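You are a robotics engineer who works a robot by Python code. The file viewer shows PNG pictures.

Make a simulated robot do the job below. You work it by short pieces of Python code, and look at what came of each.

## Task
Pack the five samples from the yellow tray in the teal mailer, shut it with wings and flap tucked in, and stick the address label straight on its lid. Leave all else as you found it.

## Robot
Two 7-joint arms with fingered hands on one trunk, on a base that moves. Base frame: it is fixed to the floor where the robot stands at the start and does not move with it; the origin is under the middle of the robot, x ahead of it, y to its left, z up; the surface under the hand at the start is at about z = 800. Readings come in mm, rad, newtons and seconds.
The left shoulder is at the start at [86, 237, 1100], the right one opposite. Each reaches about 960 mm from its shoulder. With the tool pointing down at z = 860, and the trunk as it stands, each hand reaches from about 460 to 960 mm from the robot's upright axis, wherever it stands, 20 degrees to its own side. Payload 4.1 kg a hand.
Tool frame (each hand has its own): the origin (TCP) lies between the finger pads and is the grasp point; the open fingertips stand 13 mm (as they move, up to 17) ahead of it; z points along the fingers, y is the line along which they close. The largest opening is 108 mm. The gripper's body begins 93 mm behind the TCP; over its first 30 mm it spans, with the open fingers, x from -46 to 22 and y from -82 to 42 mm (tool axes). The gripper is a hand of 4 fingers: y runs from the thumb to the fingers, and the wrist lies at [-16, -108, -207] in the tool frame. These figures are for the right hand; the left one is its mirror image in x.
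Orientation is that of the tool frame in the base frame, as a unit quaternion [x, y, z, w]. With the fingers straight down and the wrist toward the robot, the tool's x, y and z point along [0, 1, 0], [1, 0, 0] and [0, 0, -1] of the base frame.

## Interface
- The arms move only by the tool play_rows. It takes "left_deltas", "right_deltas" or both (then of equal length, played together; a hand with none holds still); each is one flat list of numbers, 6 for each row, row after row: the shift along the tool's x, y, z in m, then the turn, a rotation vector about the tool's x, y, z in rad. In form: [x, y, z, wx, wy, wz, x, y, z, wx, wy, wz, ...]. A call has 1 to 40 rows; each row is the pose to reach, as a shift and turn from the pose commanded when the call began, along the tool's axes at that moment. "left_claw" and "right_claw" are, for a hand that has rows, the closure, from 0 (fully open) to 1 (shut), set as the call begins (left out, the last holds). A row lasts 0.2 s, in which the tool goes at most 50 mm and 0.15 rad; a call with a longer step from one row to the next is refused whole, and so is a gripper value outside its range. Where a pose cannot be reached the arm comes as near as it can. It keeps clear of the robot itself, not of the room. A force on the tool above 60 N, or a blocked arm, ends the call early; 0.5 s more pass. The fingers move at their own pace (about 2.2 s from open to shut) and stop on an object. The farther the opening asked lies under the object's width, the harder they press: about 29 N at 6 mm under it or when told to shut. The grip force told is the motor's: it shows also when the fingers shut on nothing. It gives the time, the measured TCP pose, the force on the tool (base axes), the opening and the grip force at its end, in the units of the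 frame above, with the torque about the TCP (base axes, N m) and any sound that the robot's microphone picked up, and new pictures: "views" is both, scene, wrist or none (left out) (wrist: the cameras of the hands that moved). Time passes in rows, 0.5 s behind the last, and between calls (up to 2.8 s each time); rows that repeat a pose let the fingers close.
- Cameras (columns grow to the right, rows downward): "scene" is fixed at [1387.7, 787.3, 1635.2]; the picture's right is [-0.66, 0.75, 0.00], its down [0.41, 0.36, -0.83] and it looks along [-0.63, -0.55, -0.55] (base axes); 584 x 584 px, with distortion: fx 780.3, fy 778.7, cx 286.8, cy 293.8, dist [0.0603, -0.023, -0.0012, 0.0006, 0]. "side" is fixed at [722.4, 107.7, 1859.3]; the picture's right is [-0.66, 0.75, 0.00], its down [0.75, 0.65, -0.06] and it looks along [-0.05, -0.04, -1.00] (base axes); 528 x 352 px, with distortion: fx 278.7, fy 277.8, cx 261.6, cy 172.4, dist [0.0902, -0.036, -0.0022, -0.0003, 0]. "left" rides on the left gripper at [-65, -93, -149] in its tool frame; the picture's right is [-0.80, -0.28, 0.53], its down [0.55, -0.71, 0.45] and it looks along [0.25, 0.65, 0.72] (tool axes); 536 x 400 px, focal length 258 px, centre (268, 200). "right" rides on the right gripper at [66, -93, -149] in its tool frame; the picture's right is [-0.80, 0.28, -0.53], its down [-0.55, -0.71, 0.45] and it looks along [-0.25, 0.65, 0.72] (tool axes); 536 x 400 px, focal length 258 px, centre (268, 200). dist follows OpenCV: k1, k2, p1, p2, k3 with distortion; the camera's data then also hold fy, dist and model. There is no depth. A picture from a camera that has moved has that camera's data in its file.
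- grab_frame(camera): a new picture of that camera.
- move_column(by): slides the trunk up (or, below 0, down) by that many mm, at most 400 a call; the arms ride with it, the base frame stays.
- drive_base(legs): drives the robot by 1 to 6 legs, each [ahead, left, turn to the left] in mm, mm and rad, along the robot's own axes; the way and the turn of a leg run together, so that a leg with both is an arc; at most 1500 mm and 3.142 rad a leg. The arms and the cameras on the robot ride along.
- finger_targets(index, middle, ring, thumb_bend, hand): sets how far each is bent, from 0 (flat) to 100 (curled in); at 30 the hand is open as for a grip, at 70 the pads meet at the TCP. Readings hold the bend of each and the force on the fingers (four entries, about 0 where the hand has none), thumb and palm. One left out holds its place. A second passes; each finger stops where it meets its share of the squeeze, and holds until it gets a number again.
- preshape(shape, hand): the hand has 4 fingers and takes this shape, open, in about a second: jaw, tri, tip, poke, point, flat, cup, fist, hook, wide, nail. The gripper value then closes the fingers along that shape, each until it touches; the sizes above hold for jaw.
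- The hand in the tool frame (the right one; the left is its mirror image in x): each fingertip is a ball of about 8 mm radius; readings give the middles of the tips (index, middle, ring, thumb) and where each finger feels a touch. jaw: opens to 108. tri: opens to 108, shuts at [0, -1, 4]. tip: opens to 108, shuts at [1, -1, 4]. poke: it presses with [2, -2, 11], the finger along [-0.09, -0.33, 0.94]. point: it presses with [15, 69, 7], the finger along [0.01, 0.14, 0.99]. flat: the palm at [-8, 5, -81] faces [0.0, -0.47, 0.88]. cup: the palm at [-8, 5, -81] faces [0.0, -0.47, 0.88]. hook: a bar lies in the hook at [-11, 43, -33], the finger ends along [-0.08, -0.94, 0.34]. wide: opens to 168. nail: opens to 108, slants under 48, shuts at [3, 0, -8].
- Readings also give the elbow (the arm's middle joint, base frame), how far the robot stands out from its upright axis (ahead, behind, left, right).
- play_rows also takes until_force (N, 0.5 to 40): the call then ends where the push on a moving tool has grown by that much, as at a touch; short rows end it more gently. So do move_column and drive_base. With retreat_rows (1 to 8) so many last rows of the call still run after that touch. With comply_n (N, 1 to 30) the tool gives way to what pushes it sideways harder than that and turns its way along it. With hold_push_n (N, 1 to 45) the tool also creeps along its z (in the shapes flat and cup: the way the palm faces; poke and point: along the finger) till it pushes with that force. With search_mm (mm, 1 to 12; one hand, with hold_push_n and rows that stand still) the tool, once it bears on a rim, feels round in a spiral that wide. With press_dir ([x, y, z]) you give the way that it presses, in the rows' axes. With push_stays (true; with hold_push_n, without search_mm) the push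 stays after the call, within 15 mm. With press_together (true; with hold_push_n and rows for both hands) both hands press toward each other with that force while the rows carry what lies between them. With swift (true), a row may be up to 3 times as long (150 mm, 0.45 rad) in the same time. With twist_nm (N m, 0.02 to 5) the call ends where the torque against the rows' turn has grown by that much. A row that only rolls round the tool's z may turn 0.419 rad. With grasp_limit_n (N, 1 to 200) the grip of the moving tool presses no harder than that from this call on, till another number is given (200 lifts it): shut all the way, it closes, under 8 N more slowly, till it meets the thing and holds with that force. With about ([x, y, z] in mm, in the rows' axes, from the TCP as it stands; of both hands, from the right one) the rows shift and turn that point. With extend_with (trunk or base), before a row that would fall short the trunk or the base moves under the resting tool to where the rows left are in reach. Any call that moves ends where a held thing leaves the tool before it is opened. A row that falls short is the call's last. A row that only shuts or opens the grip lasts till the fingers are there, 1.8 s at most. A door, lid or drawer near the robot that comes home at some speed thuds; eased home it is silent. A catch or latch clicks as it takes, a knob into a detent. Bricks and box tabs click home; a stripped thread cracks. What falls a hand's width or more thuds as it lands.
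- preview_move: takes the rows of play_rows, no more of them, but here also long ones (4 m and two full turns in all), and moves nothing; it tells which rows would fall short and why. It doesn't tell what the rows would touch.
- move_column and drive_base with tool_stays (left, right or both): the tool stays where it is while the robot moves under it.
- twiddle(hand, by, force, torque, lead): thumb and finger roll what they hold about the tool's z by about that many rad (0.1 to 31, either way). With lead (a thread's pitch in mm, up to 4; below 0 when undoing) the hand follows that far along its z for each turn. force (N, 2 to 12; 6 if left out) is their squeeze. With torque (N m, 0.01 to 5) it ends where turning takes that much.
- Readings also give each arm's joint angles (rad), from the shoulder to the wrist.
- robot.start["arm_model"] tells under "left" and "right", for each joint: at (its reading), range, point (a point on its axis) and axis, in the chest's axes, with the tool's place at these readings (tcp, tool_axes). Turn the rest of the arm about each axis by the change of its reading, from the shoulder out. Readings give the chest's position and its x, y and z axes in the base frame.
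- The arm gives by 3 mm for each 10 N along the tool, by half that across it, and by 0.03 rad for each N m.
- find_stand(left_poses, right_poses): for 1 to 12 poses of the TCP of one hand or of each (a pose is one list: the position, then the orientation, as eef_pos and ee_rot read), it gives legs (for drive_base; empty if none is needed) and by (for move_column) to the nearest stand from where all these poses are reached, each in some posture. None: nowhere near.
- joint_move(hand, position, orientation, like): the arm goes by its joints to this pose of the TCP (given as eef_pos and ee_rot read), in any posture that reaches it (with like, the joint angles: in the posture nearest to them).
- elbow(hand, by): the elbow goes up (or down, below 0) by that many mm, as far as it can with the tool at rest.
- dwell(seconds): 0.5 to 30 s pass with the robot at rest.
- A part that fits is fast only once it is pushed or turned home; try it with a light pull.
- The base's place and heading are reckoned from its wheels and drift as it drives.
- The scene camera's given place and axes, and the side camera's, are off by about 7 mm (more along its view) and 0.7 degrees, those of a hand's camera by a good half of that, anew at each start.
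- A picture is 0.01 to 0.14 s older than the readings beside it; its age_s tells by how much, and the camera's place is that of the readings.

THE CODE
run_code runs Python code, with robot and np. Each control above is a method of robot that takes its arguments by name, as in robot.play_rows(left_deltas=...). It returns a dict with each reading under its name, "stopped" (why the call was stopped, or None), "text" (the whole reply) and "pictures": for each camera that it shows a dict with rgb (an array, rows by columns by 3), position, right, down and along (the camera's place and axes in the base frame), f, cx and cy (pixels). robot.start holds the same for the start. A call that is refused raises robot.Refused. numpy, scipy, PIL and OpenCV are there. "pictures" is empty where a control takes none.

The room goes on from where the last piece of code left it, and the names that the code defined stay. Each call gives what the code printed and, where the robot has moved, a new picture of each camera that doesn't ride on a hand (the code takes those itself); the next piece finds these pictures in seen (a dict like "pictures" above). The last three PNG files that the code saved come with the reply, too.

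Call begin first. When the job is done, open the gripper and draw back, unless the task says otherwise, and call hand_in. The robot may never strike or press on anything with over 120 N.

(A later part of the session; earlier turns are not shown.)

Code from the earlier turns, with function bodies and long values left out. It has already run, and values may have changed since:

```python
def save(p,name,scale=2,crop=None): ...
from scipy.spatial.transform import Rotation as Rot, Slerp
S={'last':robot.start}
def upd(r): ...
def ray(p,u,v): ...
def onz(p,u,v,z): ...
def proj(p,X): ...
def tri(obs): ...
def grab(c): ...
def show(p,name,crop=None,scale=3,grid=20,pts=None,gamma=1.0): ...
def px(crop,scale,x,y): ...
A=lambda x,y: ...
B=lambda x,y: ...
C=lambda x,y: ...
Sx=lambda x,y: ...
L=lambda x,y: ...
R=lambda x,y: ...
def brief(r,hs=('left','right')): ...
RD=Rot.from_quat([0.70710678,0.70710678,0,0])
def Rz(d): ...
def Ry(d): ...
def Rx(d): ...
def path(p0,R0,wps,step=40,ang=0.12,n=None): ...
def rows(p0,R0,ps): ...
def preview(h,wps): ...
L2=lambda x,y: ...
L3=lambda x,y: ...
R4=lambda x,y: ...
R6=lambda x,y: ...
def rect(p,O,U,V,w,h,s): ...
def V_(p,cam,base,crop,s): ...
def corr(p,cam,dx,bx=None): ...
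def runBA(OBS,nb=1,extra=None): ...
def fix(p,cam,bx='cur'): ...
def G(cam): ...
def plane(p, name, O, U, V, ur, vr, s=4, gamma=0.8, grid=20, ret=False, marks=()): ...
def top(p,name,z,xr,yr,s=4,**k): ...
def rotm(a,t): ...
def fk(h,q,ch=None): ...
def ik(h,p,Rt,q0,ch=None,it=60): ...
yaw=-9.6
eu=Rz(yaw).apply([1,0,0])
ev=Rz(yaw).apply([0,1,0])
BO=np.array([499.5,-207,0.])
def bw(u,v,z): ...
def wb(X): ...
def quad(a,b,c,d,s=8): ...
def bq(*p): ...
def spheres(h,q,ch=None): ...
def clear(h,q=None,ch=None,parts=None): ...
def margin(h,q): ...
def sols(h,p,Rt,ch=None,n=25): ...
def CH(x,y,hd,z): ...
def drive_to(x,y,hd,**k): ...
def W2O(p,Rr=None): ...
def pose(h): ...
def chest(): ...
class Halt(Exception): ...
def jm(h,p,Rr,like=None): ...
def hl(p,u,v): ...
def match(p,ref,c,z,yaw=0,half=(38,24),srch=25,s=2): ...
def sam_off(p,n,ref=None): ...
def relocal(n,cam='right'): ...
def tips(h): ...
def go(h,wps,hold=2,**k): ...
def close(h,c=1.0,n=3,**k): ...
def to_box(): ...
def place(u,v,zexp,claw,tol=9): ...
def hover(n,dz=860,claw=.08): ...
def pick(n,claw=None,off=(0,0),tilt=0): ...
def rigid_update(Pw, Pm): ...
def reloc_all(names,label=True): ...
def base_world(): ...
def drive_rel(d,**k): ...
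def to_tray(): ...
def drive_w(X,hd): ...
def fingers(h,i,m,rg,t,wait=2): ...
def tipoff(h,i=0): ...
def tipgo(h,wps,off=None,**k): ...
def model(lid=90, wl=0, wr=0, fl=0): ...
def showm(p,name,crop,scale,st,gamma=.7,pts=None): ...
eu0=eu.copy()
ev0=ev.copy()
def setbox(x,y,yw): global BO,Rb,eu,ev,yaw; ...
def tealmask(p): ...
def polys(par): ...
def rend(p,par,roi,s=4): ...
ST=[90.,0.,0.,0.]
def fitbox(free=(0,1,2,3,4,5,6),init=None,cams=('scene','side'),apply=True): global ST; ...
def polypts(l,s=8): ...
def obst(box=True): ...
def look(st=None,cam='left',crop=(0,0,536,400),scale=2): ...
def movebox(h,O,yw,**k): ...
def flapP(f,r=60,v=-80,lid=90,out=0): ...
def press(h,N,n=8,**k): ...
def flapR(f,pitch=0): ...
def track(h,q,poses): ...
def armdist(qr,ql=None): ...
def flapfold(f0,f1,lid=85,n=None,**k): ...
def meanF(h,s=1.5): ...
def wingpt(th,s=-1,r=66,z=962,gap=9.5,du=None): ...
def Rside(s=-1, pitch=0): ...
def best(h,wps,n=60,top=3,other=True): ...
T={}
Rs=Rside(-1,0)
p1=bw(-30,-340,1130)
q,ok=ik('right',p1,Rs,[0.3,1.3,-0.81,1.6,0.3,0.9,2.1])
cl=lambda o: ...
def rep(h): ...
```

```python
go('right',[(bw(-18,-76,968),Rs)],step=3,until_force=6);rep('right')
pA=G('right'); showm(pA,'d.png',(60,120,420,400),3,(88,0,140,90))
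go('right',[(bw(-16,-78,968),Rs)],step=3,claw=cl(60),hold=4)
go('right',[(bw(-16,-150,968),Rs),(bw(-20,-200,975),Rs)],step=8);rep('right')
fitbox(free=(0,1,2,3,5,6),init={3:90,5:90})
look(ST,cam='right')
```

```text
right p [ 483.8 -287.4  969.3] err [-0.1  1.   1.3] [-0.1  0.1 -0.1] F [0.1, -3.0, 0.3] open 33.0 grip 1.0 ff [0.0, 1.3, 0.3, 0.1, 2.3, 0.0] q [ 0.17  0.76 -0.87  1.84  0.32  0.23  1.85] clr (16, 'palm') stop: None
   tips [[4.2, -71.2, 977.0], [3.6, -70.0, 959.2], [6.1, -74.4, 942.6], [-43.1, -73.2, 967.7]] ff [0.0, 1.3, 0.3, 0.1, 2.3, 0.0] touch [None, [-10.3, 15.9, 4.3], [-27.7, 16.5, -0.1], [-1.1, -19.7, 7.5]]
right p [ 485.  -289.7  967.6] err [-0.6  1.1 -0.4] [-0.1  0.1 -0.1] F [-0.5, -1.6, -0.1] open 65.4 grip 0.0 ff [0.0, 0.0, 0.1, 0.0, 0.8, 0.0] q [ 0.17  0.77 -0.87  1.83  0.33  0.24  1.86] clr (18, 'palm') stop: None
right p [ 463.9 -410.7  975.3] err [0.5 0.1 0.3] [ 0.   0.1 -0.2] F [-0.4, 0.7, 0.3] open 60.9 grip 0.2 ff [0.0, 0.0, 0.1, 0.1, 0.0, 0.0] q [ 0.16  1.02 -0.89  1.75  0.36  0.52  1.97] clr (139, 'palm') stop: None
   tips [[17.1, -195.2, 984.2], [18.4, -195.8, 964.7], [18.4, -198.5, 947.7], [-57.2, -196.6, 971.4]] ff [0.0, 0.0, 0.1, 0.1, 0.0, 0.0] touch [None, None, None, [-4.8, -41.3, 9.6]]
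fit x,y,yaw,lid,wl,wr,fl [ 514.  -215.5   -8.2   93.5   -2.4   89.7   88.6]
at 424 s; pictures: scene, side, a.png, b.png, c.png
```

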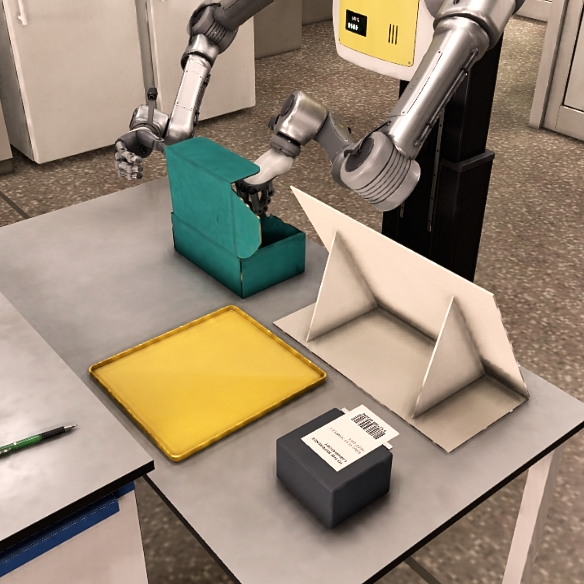

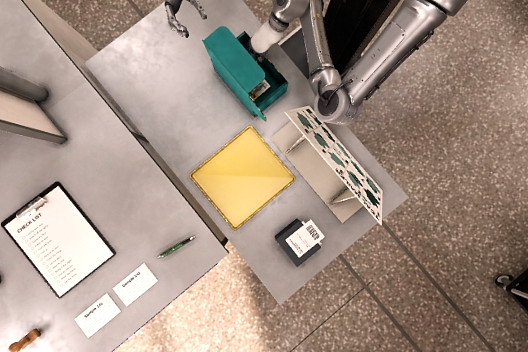

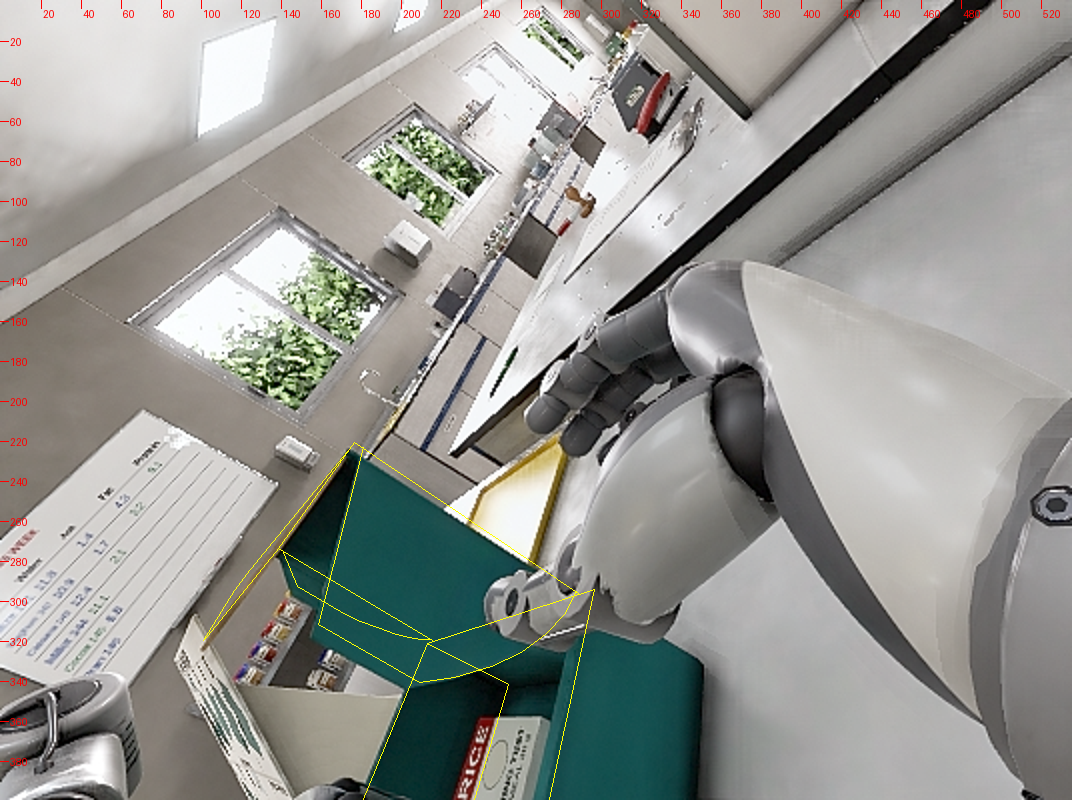

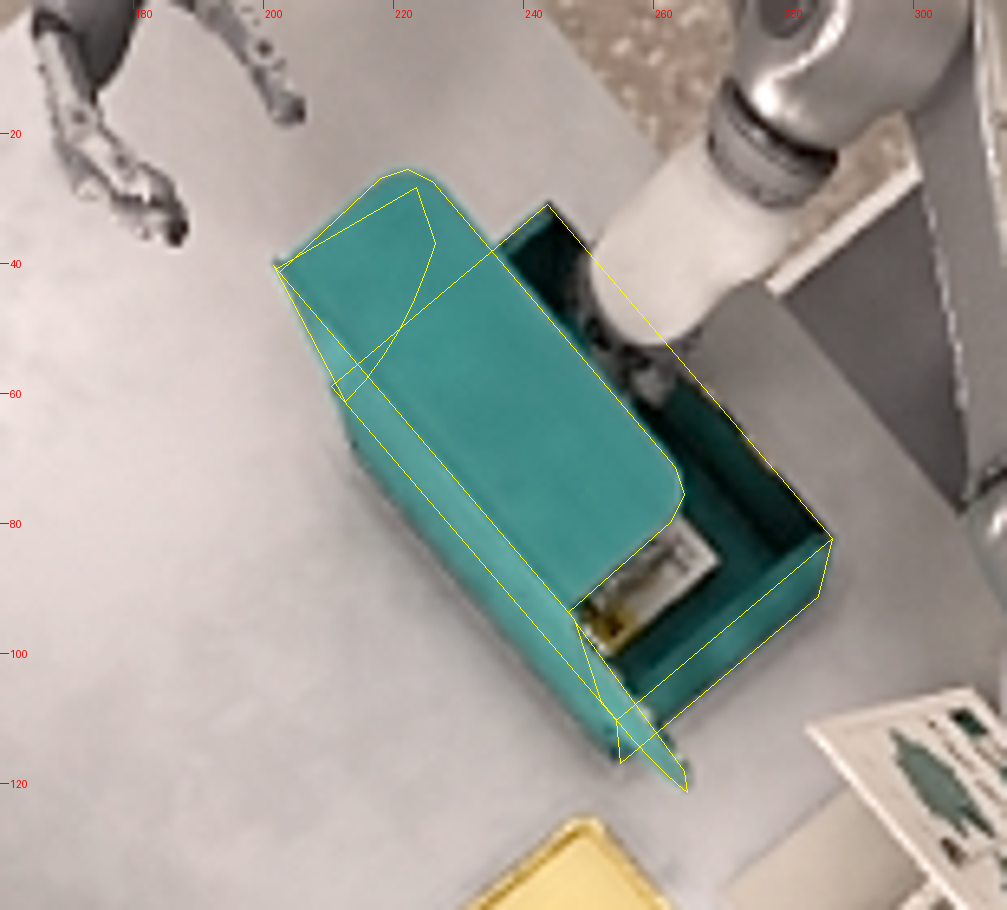

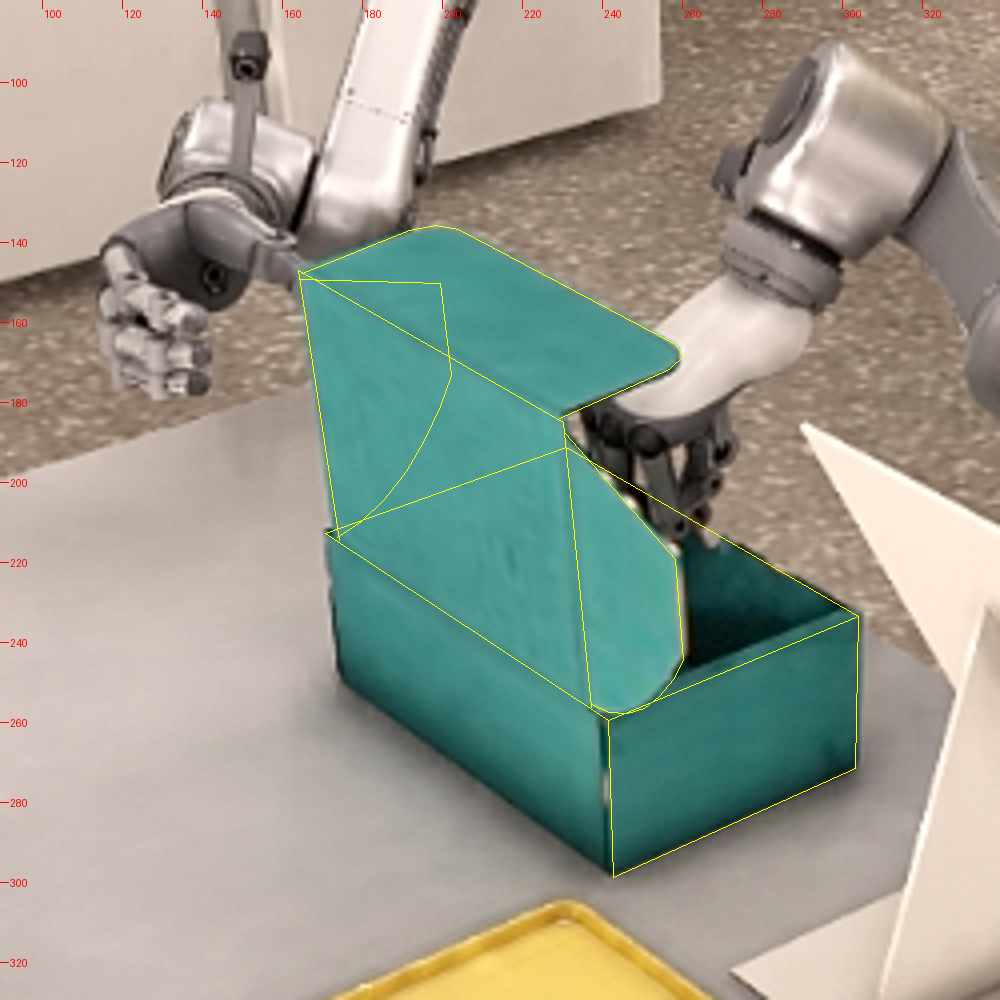

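```python
ST=[93.,0.,93.,89.]; obst()
go('right',[(bw(-40,-300,1050),Rs),(bw(-60,-330,1180),Rs)],step=30)
# ease the press, open, lift
p0=pose('left')[0]
go('left',[(p0+[0,0,3],None)],step=2,check=False)
print(S['last']['left_wrist_force'])
close('left',0.66,n=4)
go('left',[(p0+[0,0,62],None)],step=12)
r=upd(robot.preshape(shape='jaw',hand='left'))
close('left',cl(66),n=4)
fitbox(free=(0,1,2,3)); obst()
Rp=Rz(yaw-8)*RD
t=S['last']['left_fingertips']; print(t,[np.round(Rp.apply(x)@ev,1) for x in t])
preview('left',[(bw(-140,60,935),Rz(yaw-10)*RD),(bw(-95,146,935),Rp),(bw(-88,146,862),Rp),(bw(-88,-70,862),Rp)])
```

```text
right p [ 405.6 -533.8 1179.8] err [-2.1 -0.2 -0.2] [ 0.   0.1 -0.2] F [0.3, -0.8, -0.7] open 60.9 grip 0.2 ff [0.0, 0.1, 0.0, 0.0, 0.0, 0.0] q [-0.08  1.6  -0.53  2.04  0.59  0.68  2.15] clr (316, 'palm') stop: None
left p [ 356.  -227.2  859.4] err [-0.1  0.2 -2.7] [0.1 0.1 0. ] F [1.0, -1.4, 11.0] open 0.1 grip 28.9 ff [15.6, 14.1, 0.0, 0.1, 28.8, 0.0] q [ 0.89  0.35 -1.79  2.13  0.15 -1.8   2.05] clr (42, 'palm') stop: None
[1.0, -1.4, 11.0]
left claw 0.66 p [ 356.1 -227.4  859.8] open 36.9 grip 0.1 ff [0.0, 0.1, 0.0, 0.0, 0.0, 0.1] F [0.1, 0.2, 0.6] stop None
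left p [ 355.3 -226.9  916.9] err [-0.8  0.5 -4.2] [0. 0. 0.] F [0.2, -0.3, -1.0] open 36.9 grip 0.0 ff [0.0, 0.0, 0.0, 0.0, 0.0, 0.1] q [ 0.93  0.35 -1.7   2.26  0.23 -1.93  2.02] clr (65, 'upper') stop: None
left claw 0.38888888888888884 p [ 355.2 -226.8  916.7] open 65.3 grip 0.1 ff [0.1, 0.1, 0.0, 0.0, 0.0, 0.0] F [-0.2, -0.2, -0.2] stop None
fit x,y,yaw,lid,wl,wr,fl [ 513.4 -215.8   -8.2   93.4    0.    93.    89. ]
[[-8.7, 39.5, 4.9], [10.3, 41.1, 4.5], [27.0, 41.9, 0.7], [3.9, -40.5, 3.4]] [np.float64(-14.1), np.float64(4.5), np.float64(20.9), np.float64(9.5)]
every row is in reach
left fingertips at the last pose, as now bent (base frame): [[456.0, -272.0, 858.0], [460.0, -254.0, 858.0], [467.0, -238.0, 861.0], [380.0, -240.0, 859.0]]
at 435 s; pictures: scene, side
```

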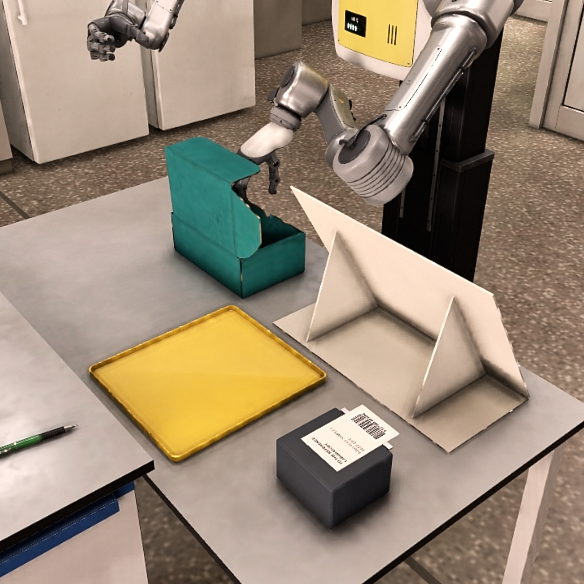

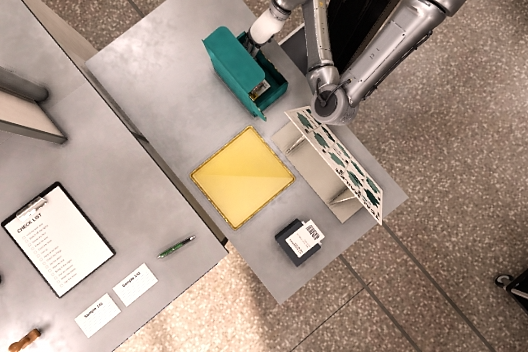

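```python
go('left',[(pose('left')[0]+[0,0,20],None)],step=12)
print(base_world())
b,h0=base_world(); d=Rz(-h0).apply(-eu*60-ev*190)
r=upd(robot.drive_base(legs=[[float(d[0]),float(d[1]),0]],tool_stays='left')); print(r['stopped'],wb(base_world()[0]),wb(pose('left')[0]),r['left_joint angles'],clear('left'))
Rp=Rz(yaw+8)*RD
W=[(bw(-140,60,937),Rz(yaw)*RD),(bw(-95,146,937),Rp),(bw(-88,146,862),Rp),(bw(-88,-70,862),Rp)]
t=track('left',S['last']['left_joint angles'],path(*pose('left'),W,step=20))
print([(clear('left',x),round(margin('left',x),2)) for x in t])
preview('left',W)
```

```text
left p [ 355.4 -226.5  937.5] err [0.2 0.3 0.8] [0. 0. 0.] F [-0.1, 0.6, 0.8] open 65.3 grip 0.1 ff [0.0, 0.0, 0.0, 0.1, 0.0, 0.0] q [ 0.96  0.35 -1.67  2.3   0.27 -1.97  2.03] clr (64, 'upper') stop: None
(array([ -25.83, -122.07,    0.  ]), np.float64(-9.11272995179981))
None [-603.5  -164.78    0.  ] [-152.05  -27.45  937.  ] [0.909, 0.969, -1.679, 2.461, 0.143, -1.532, 1.873] (73, 'palm')
[((67, 'palm'), 0.06), ((65, 'palm'), 0.06), ((63, 'palm'), 0.06), ((60, 'palm'), 0.07), ((58, 'palm'), 0.07), ((49, 'palm'), 0.1), ((43, 'palm'), 0.12), ((41, 'palm'), 0.15), ((41, 'palm'), 0.18), ((45, 'palm'), 0.21), ((43, 'palm'), 0.25), ((36, 'palm'), 0.3), ((31, 'palm'), 0.34), ((27, 'palm'), 0.39), ((40, 'palm'), 0.38), ((36, 'palm'), 0.37), ((38, 'palm'), 0.36), ((41, 'wrist'), 0.36), ((41, 'wrist'), 0.36), ((41, 'wrist'), 0.36), ((41, 'wrist'), 0.36), ((41, 'wrist'), 0.37), ((41, 'wrist'), 0.38), ((36, 'palm'), 0.4), ((21, 'palm'), 0.42)]
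every row is in reach
left fingertips at the last pose, as now bent (base frame): [[459.0, -262.0, 858.0], [458.0, -243.0, 858.0], [460.0, -226.0, 861.0], [377.0, -252.0, 859.0]]
at 441 s; pictures: scene, side
```

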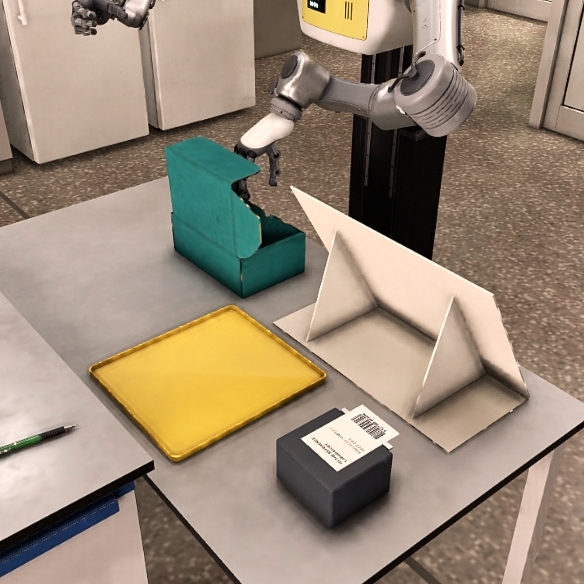

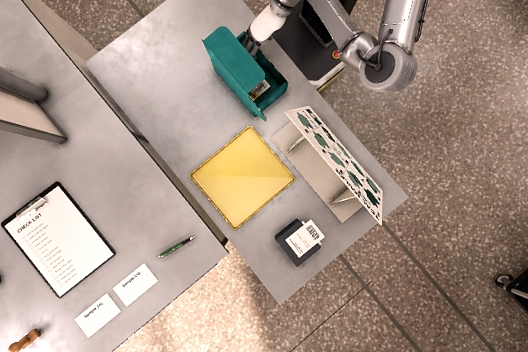

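```python
go('left',[(bw(-145,60,937),Rz(yaw)*RD),(bw(-135,148,937),Rp),(bw(-92,148,915),Rp),(bw(-90,148,862),Rp)],step=15,until_force=3)
rep('left')
look(ST)
```

```text
left p [444.4 -55.9 861.7] err [-1.   0.6 -0.3] [-0.2 -0.2  0.2] F [-0.1, 0.1, 0.0] open 65.3 grip 0.1 ff [0.0, 0.0, 0.0, 0.1, 0.0, 0.0] q [ 0.76  1.27 -1.64  2.13  0.05 -1.01  1.9 ] clr (27, 'palm') stop: None
   tips [[-50.7, 145.4, 856.9], [-51.9, 164.4, 857.3], [-53.4, 181.1, 861.0], [-131.7, 146.5, 858.2]] ff [0.0, 0.0, 0.0, 0.1, 0.0, 0.0] touch [[-9.6, -0.8, 3.7], [10.6, -2.9, 2.2], None, [-0.9, -3.9, 2.2]]
at 453 s; pictures: scene, side, a.png, b.png, c.png
```

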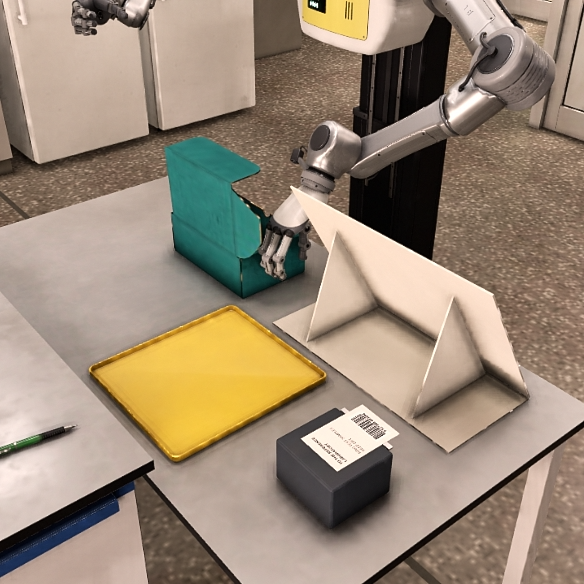

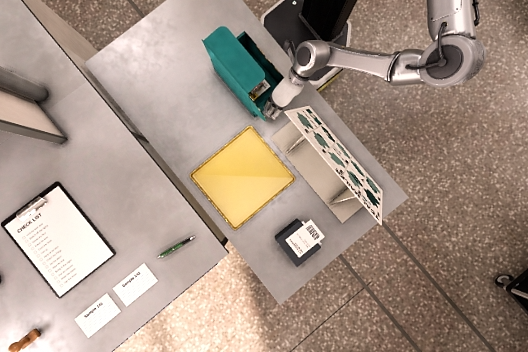

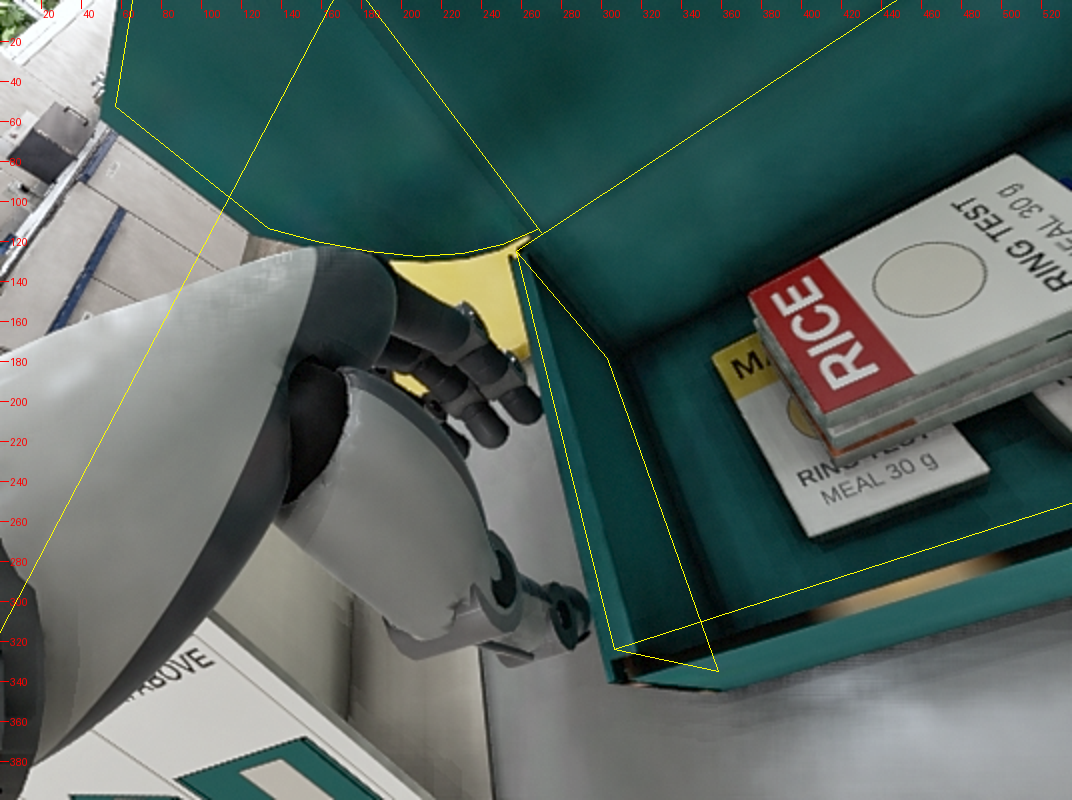

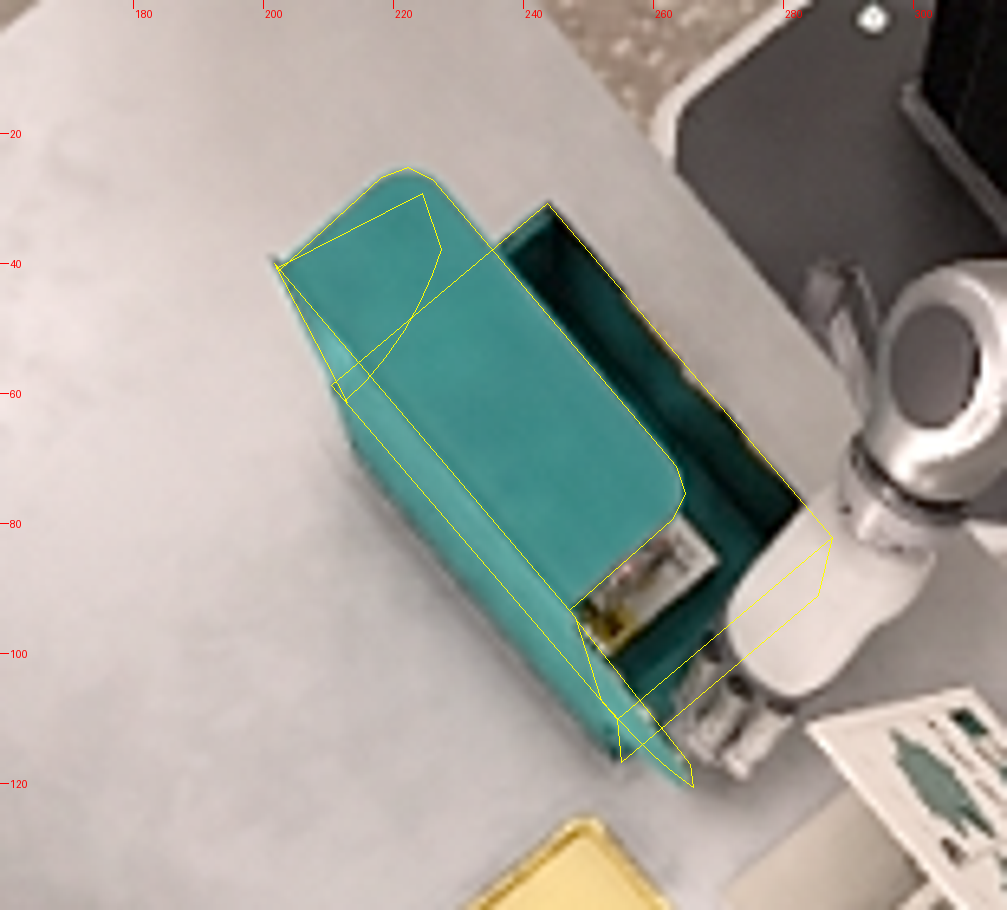

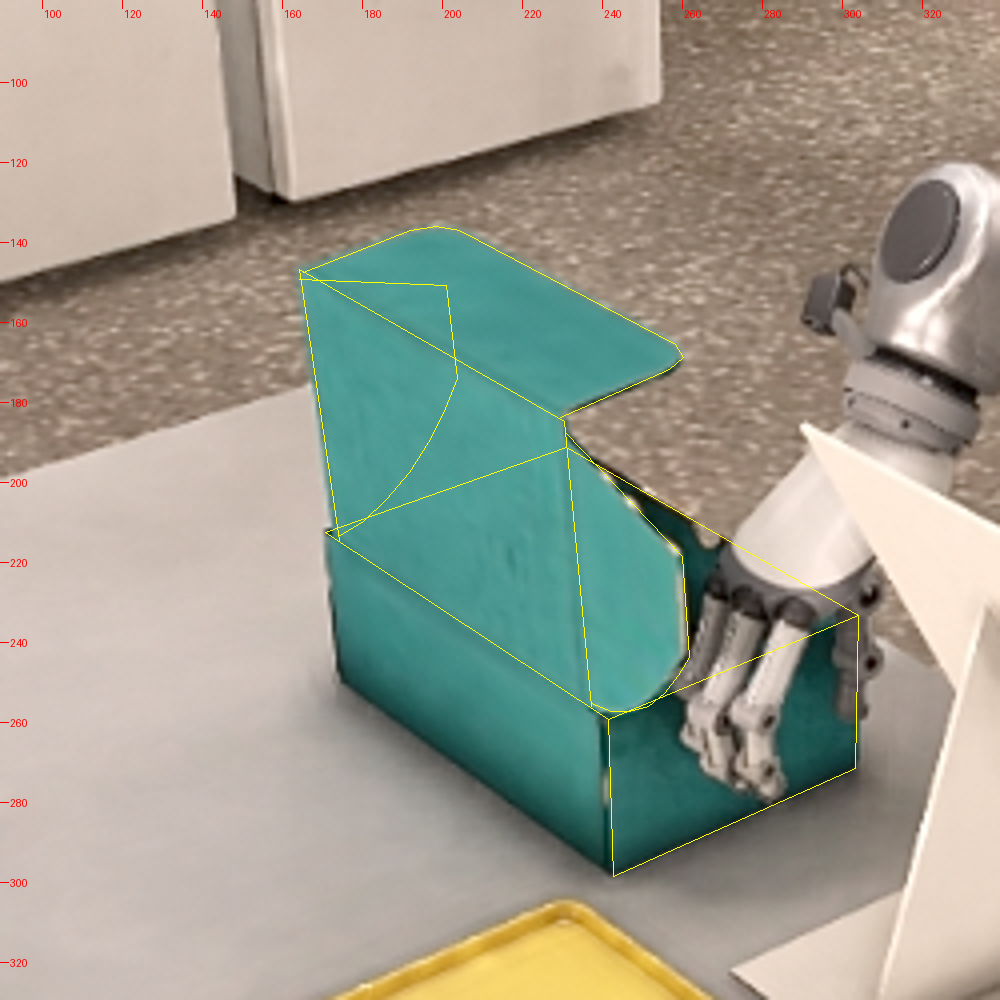

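```python
go('left',[(bw(-88,90,862),Rp)],step=6,until_force=5)
fitbox(free=(0,1,2),init={0:BO[0]-ev[0]*40,1:BO[1]-ev[1]*40})
p0=pose('left')[0]; sh=-ev0*150+eu0*15
go('left',[(p0+sh,Rp)],step=6,until_force=5)
fitbox(free=(0,1,2),init={0:BO[0]+sh[0],1:BO[1]+sh[1]})
go('left',[(pose('left')[0]+ev*20,Rp),(pose('left')[0]+ev*30-eu*50+[0,0,80],Rp)],step=12)
fitbox(free=(0,1,2,3,6)); obst()
def look(st=None,cam='left',crop=(0,0,536,400),scale=2):
    showm(G(cam),'a.png',crop,scale,st)
    for c,n,w,s in(('side','b.png',(80,65),6.2),('scene','c.png',(125,125),4)):
        p=G(c);q=proj(p,bw(-50,0,940))[0]; x0=int(max(0,q[0]-w[0]));y0=int(max(0,q[1]-w[1]))
        showm(p,n,(x0,y0,x0+2*w[0],y0+2*w[1]),s,st)
look(ST)
```

```text
left p [ 439.4 -114.5  863.3] err [ 0.3 -0.3  1.3] [-0.2 -0.2 -0.1] F [0.6, 0.7, 0.4] open 65.4 grip 0.1 ff [0.5, 0.0, 0.0, 0.0, 0.1, 0.0] q [ 0.8   1.14 -1.65  2.16  0.09 -1.16  1.9 ] clr (39, 'palm') stop: None
fit x,y,yaw,lid,wl,wr,fl [ 510.7 -261.5   -7.8   93.4    0.    93.    89. ]
left p [ 429.3 -264.1  860.5] err [ 0.1  0.8 -2.8] [ 0.3  0.5 -0.3] F [-0.4, 0.5, -0.1] open 65.4 grip 0.0 ff [0.4, 0.0, 0.1, 0.0, 0.1, 0.0] q [ 0.89  0.76 -1.62  2.09  0.22 -1.46  1.93] clr (23, 'palm') stop: None
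fit x,y,yaw,lid,wl,wr,fl [ 496.4 -410.5   -7.9   93.4    0.    93.    89. ]
left p [ 382.3 -228.6  940.6] err [-1.6 -1.1  0.1] [-0.1 -0.1  0.2] F [-0.8, 0.2, 0.4] open 66.6 grip 0.0 ff [0.1, 0.0, 0.0, 0.0, 0.1, 0.1] q [ 0.93  0.91 -1.6   2.41  0.26 -1.64  1.96] clr (49, 'palm') stop: None
fit x,y,yaw,lid,wl,wr,fl [ 496.4 -410.9   -7.7   92.6    0.    93.    89.2]
at 465 s; pictures: scene, side, a.png, b.png, c.png
```

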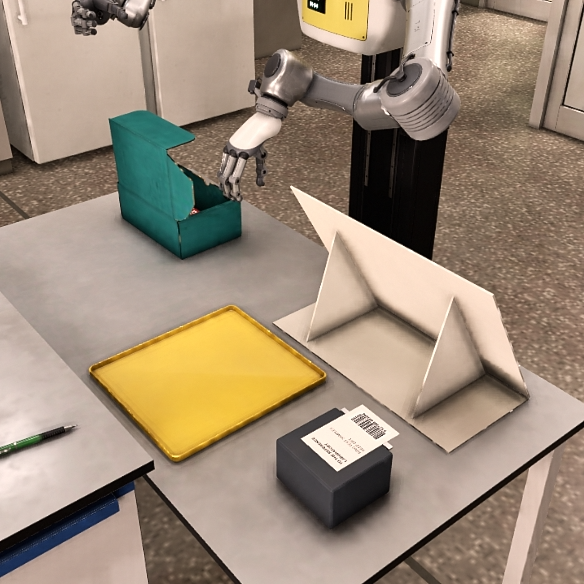

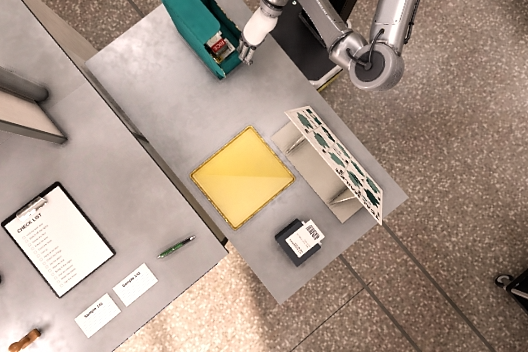

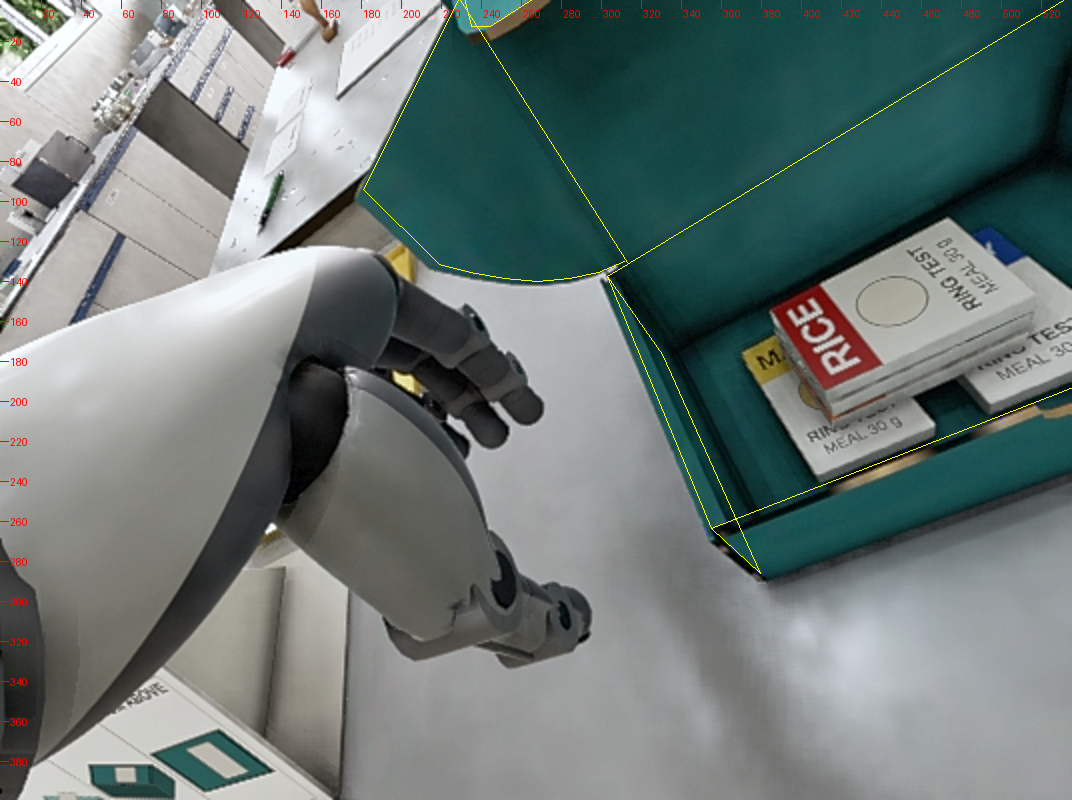

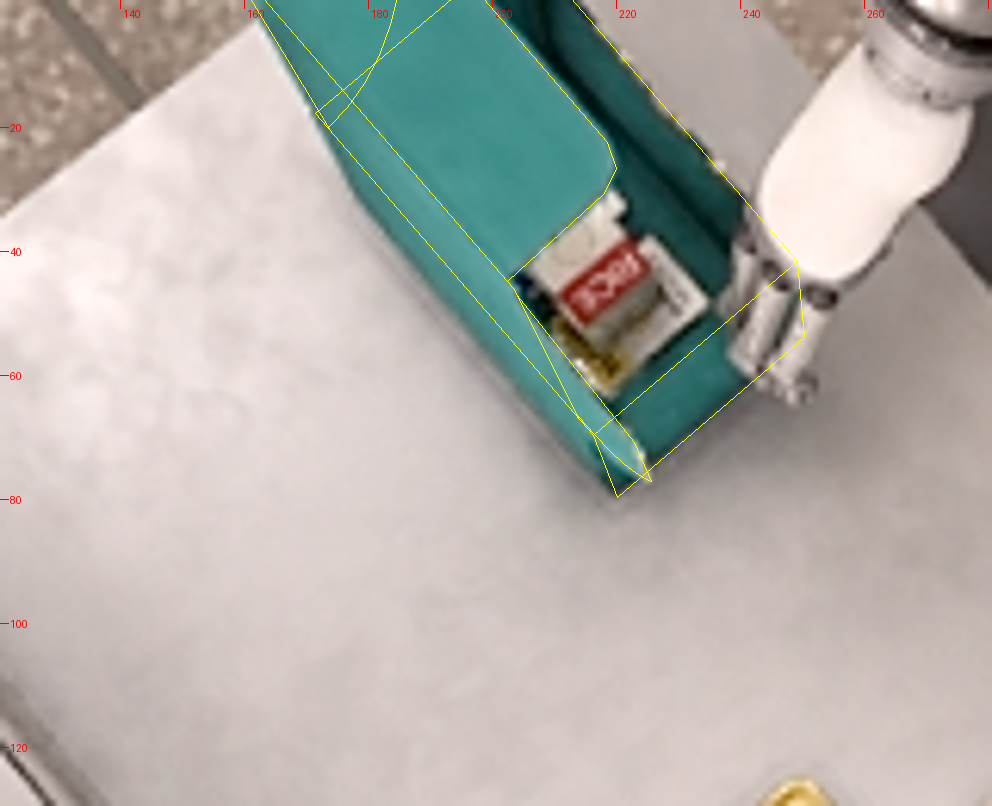

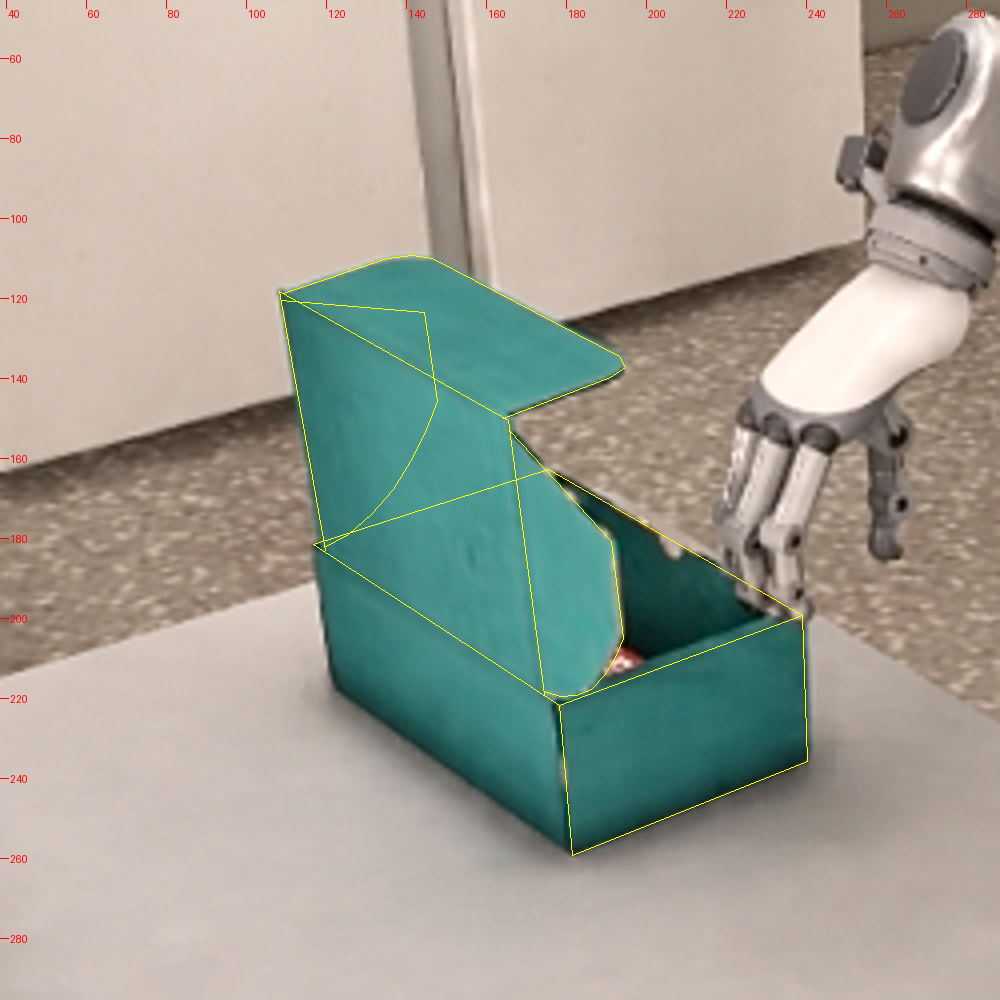

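```python
print(wb(chest()[0]),S['last']['left_joint angles'],S['last']['right_joint angles'])
Rh=Rz(yaw)*RD
TR=best('right',[(bw(-165,35,960),Rh),(bw(-153,35,864),Rh)])
for pitch in (0,20,35):
    Rs=Rside(1,pitch); print(pitch)
    W=[(bw(-10,260,1000),Rs)]+[(wingpt(t,1)-eu*30+ev*4,Rs) for t in (0,30,60,90)]+[(bw(-18,150,968),Rs),(bw(-18,76,968),Rs)]
    T[pitch]=best('left',W)
    t=track('left',S['last']['left_joint angles'],path(*pose('left'),[(bw(-60,240,1000),Rs)]+W,step=20))
    print('  direct',None if t is None else (min(margin('left',x) for x in t),min(clear('left',x,parts=('upper','fore','wrist','cam','w2')) for x in t),t[-1]))
```

```text
[-611.53   31.7  1316.4 ] [0.927, 0.909, -1.604, 2.409, 0.255, -1.637, 1.963] [-0.091, 1.602, -0.529, 2.04, 0.593, 0.684, 2.147]
  m 0.41 (101, 'wrist') zmin 995 [ 1.79  0.34 -1.94  2.06 -2.29  1.27 -0.82] [ 1.61  0.25 -2.04  1.89 -2.45  1.23 -0.8 ] elbow [-148. -166. 1325.]
  m 0.25 (101, 'wrist') zmin 995 [ 1.4   0.49 -1.57  2.09 -2.44  1.58 -1.19] [ 1.27  0.42 -1.68  1.92 -2.61  1.46 -1.19] elbow [-167. -264. 1223.]
  m 0.25 (101, 'wrist') zmin 995 [ 2.12  0.08 -2.22  2.04 -2.23  0.93 -0.45] [ 1.89 -0.03 -2.32  1.86 -2.36  0.96 -0.41] elbow [-183.  -45. 1389.]
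0
  m 0.68 (-53, 'wrist') zmin 890 [ 0.97  1.15 -1.73  1.34 -2.18 -0.94 -1.14] [ 0.89  0.87 -1.6   1.41 -1.96 -0.7  -1.52] elbow [-254.  494. 1174.]
  m 0.54 (-53, 'wrist') zmin 890 [ 0.11  0.59  0.    1.69  1.98 -0.83  0.28] [ 0.15  0.4  -0.34  1.8   1.6  -0.5   0.45] elbow [-448.  403.  969.]
  m 0.52 (-53, 'wrist') zmin 890 [ 0.73  1.19 -1.55  1.7   1.06  0.76  1.63] [ 0.64  0.88 -1.29  1.82  1.48  0.43  1.02] elbow [-314.  516. 1121.]
  direct (0.10661592541135123, (-54, 'wrist'), array([ 0.27,  0.6 , -0.8 ,  1.58, -0.05,  0.27,  2.23]))
20
  m 0.63 (-29, 'wrist') zmin 946 [ 1.21  1.24 -1.94  1.51 -2.15 -0.65 -1.31] [ 0.98  0.97 -1.61  1.59 -1.7  -0.36 -1.94] elbow [-251.  515. 1217.]
  m 0.59 (-28, 'wrist') zmin 946 [ 1.11  1.27 -1.77  1.53 -2.27 -0.57 -1.24] [ 0.85  0.96 -1.4   1.6  -1.89 -0.23 -1.84] elbow [-273.  523. 1190.]
  m 0.38 (-29, 'wrist') zmin 895 [ 0.12  0.51  0.07  1.88  1.43 -1.    0.54] [ 0.13  0.21 -0.21  1.94  0.94 -0.89  0.71] elbow [-455.  337.  948.]
  direct (0.10699421249177732, (-29, 'wrist'), array([ 0.42,  0.8 , -0.99,  1.77, -0.08, -0.08,  2.25]))
35
  m 0.52 (-9, 'wrist') zmin 986 [ 1.34  1.29 -1.98  1.64 -2.17 -0.36 -1.41] [ 0.58  0.87 -0.86  1.72 -2.12  0.38 -1.98] elbow [-321.  521. 1120.]
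  m 0.52 (-9, 'wrist') zmin 986 [ 1.26  1.32 -1.83  1.67 -2.34 -0.28 -1.28] [ 0.68  0.93 -0.99  1.73 -2.22  0.32 -1.78] elbow [-301.  527. 1152.]
  m 0.31 (-8, 'wrist') zmin 958 [ 0.23  1.01 -0.44  2.    1.25 -0.56  0.9 ] [ 0.27  0.54 -0.58  2.    0.61 -0.77  1.19] elbow [-404.  440. 1000.]
  direct (0.10747395828457007, (-9, 'wrist'), array([ 0.62,  0.91, -1.2 ,  1.91,  0.02, -0.37,  2.19]))
at 465 s; pictures: none, as the robot has not moved
```

```python
RbL=Rz(yaw-90)*RD; offL=np.array([-13,104,-27.])
def tp_(p,Rr): return (np.array(p)-Rr.apply(offL),Rr)
for nm,Rr in (('90',RbL),('75',Rz(yaw-75)*RD)):
    W=[(bw(-90,260,1060),Rz(yaw-45)*RD),tp_(bw(25,215,1030),Rr),tp_(bw(22,173,962),Rr)]+[tp_(wingpt(t,1),Rr) for t in (0,30,60,90,100)]+[tp_(bw(-70,150,975),Rr)]
    Rs=Rside(1,20)
    W2=[(bw(-30,190,1010),Rside(1,45)),(bw(-18,150,968),Rs),(bw(-18,76,968),Rs)]
    for WW in (W,W+W2):
        t=track('left',S['last']['left_joint angles'],path(*pose('left'),WW,step=20))
        print(nm,None if t is None else (round(min(margin('left',x) for x in t),2),min(clear('left',x,parts=('upper','fore','wrist','cam','w2','w3')) for x in t),t[-1]))
    preview('left',W+W2)
print(wb(pose('right')[0]))
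W=[(bw(-120,-150,1100),Rside(-1,60)),(bw(-170,-20,990),Rh),(bw(-160,35,940),Rh),(bw(-153,35,864),Rh)]
preview('right',W)
o=sols('right',bw(-153,35,864),Rh,None,100)
for q in o:
    if margin('right',q)>.15: print(q,round(margin('right',q),2),wb(fk('right',q)[0][3]).round())
```

```text
90 (0.06, (23, 'cam'), array([ 1.34,  1.19, -1.71,  1.89,  2.12, -0.58, -1.02]))
90 (0.06, (23, 'cam'), array([ 1.02,  0.99, -1.57,  1.95,  2.34,  0.42,  0.29]))
every row is in reach
left fingertips at the last pose, as now bent (base frame): [[534.0, -324.0, 975.0], [534.0, -317.0, 958.0], [537.0, -308.0, 943.0], [453.0, -310.0, 964.0]]
75 (0.06, (13, 'wrist'), array([ 1.6 ,  1.2 , -2.19,  2.1 ,  1.72, -0.13, -0.4 ]))
75 (0.06, (13, 'wrist'), array([ 1.16,  0.96, -1.78,  1.96,  2.24,  0.54,  0.47]))
every row is in reach
left fingertips at the last pose, as now bent (base frame): [[534.0, -324.0, 975.0], [534.0, -317.0, 958.0], [537.0, -308.0, 943.0], [453.0, -310.0, 964.0]]
[-130.49 -318.29 1178.3 ]
every row is in reach
right fingertips at the last pose, as now bent (base frame): [[392.0, -334.0, 861.0], [391.0, -353.0, 861.0], [390.0, -370.0, 864.0], [316.0, -339.0, 861.0]]
[ 1.38  0.4  -2.13  2.1   0.38 -1.41  2.43] 0.41 [-157. -250. 1253.]
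[ 0.21  0.12 -0.99  1.95 -0.31 -1.62  0.99] 0.39 [-452. -228.  945.]
[ 1.38  0.38 -1.8   1.91 -2.55  1.39 -1.07] 0.31 [-155. -238. 1257.]
[ 0.52  0.35 -1.3   2.01 -0.06 -1.68  1.43] 0.33 [-345. -301. 1001.]
[ 1.09  0.46 -1.5   1.94 -2.71  1.54 -1.38] 0.16 [-194. -295. 1168.]
[ 1.84  0.03 -2.27  1.86 -2.37  1.02 -0.49] 0.3 [-172.  -69. 1380.]
[ 1.51  0.32 -1.93  1.9  -2.49  1.3  -0.92] 0.37 [-148. -202. 1295.]
[ 1.19  0.44 -1.61  1.93 -2.65  1.49 -1.27] 0.21 [-177. -278. 1201.]
[ 1.63  0.23 -2.06  1.88 -2.44  1.21 -0.77] 0.42 [-149. -157. 1332.]
[ 0.76  0.45 -1.53  2.05  0.1  -1.66  1.73] 0.35 [-275. -320. 1064.]
[ 0.14  0.04 -0.92  1.93 -0.38 -1.58  0.87] 0.43 [-480. -199.  939.]
[ 0.12  0.03 -0.9   1.93 -0.4  -1.57  0.85] 0.43 [-484. -194.  938.]
[ 0.26  0.17 -1.04  1.96 -0.27 -1.64  1.06] 0.37 [-435. -243.  951.]
[ 1.28  0.43 -2.03  2.1   0.35 -1.46  2.32] 0.41 [-169. -272. 1222.]
[ 0.75  0.44 -1.53  2.05  0.1  -1.66  1.72] 0.35 [-276. -320. 1062.]
[ 0.66  0.42 -1.44  2.04  0.04 -1.67  1.62] 0.33 [-300. -316. 1039.]
[ 0.21  0.12 -0.99  1.95 -0.32 -1.62  0.98] 0.39 [-454. -226.  945.]
[ 1.43  0.37 -2.17  2.11  0.4  -1.38  2.48] 0.39 [-153. -237. 1268.]
[ 1.59  0.28 -2.33  2.11  0.43 -1.26  2.68] 0.24 [-147. -188. 1316.]
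[ 1.64  0.22 -2.07  1.88 -2.44  1.2  -0.76] 0.43 [-149. -154. 1334.]
at 465 s; pictures: scene, side
```

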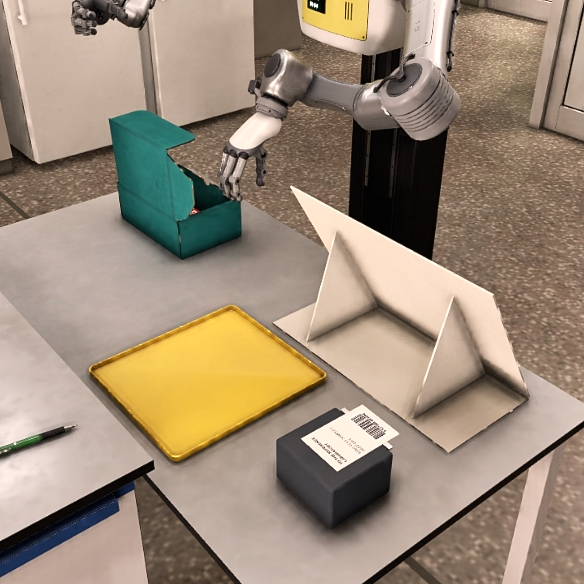

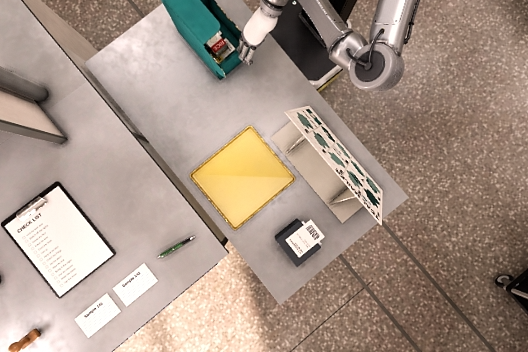

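```python
RbL=Rz(yaw-90)*RD*Rot.from_rotvec([np.radians(15),0,0])
r=upd(robot.preshape(shape='tri',hand='right')); close('right',.66,n=3)
go('left',[(bw(-120,200,990),None)],step=20)
fingers('left',0,100,100,100,4)
def safe(h,W,parts=('upper','fore','wrist','cam','w2','w3','palm'),mn=15):
    t=track(h,S['last'][h+'_joint angles'],path(*pose(h),W,step=20))
    if t is None: print('no track'); return
    c=min(clear(h,x,parts=parts) for x in t); print('pred clearance',c,'margin',round(min(margin(h,x) for x in t),2),t[-1])
    if c[0]<mn: raise Halt('clearance')
W=[(bw(-80,230,1060),Rz(yaw-45)*RD),tp_(bw(30,190,1060),RbL)]
safe('left',W); go('left',W,step=25)
W=[(bw(-150,-170,1110),Rside(-1,60)),(bw(-170,-20,990),Rh),(bw(-158,35,935),Rh)]
safe('right',W); go('right',W,step=25)
print(S['last']['left_elbow'],S['last']['right_elbow'])
look(ST,cam='right')
```

```text
right claw 0.66 p [ 322.9 -708.6 1178.9] open 37.5 grip 0.1 ff [0.0, 0.1, 0.0, 0.0, 0.0, 0.0] F [0.4, -0.7, 0.1] stop None
left p [ 404.7 -195.8  990.4] err [0.4 0.9 0.4] [0. 0. 0.] F [-1.2, -0.1, -0.1] open 66.5 grip 0.1 ff [0.0, 0.0, 0.0, 0.0, 0.1, 0.1] q [ 0.99  1.06 -1.52  2.49  0.38 -1.58  1.91] clr (111, 'palm') stop: None
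left [0.0, 99.0, 100.0, 100.0] [[-12.6, 102.9, -26.4], [10.8, -8.4, -61.0], [26.5, -10.0, -67.6], [-12.9, 40.0, -36.8]] [0.0, 0.0, 0.0, 0.0, 0.1, 0.1]
no track
left p [ 577.  -123.  1061.1] err [-1.9 -1.1  0.3] [-0.   0.1 -0. ] F [-0.1, 1.0, 0.3] open 49.6 grip 0.2 ff [0.0, 0.1, 0.0, 0.0, 0.0, 0.0] q [ 1.5   1.13 -1.58  1.65  2.04 -1.03 -0.88] clr (144, 'palm') stop: None
no track
right hand would fall short: row 11, 12, 13, 14, 15, 16, 17 (row 11: joint 3, 4 at its end (1 is at the shoulder); short by 19.0 mm and 0.052 rad; another posture of the arm reaches the last pose; with extend_with the robot looks for a place from which the rows are in reach)
right fingertips at the last pose, as now bent (base frame): [[378.0, -333.0, 930.0], [376.0, -351.0, 931.0], [340.0, -365.0, 994.0], [325.0, -338.0, 931.0]]
Traceback (most recent call last):
  File "code76", line 14, in <module>
    safe('right',W); go('right',W,step=25)
                     ~~^^^^^^^^^^^^^^^^^^^
  File "code23", line 3, in go
    def go(h,wps,hold=2,**k): return _go(h,wps,hold=hold,**k)
                                     ~~~^^^^^^^^^^^^^^^^^^^^^
  File "code16", line 17, in go
    if 'every row is in reach' not in t: print(t); raise Halt('preview')
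                                                   ^^^^^^^^^^^^^^^^^^^^^
Halt: preview
at 478 s; pictures: scene, side
```

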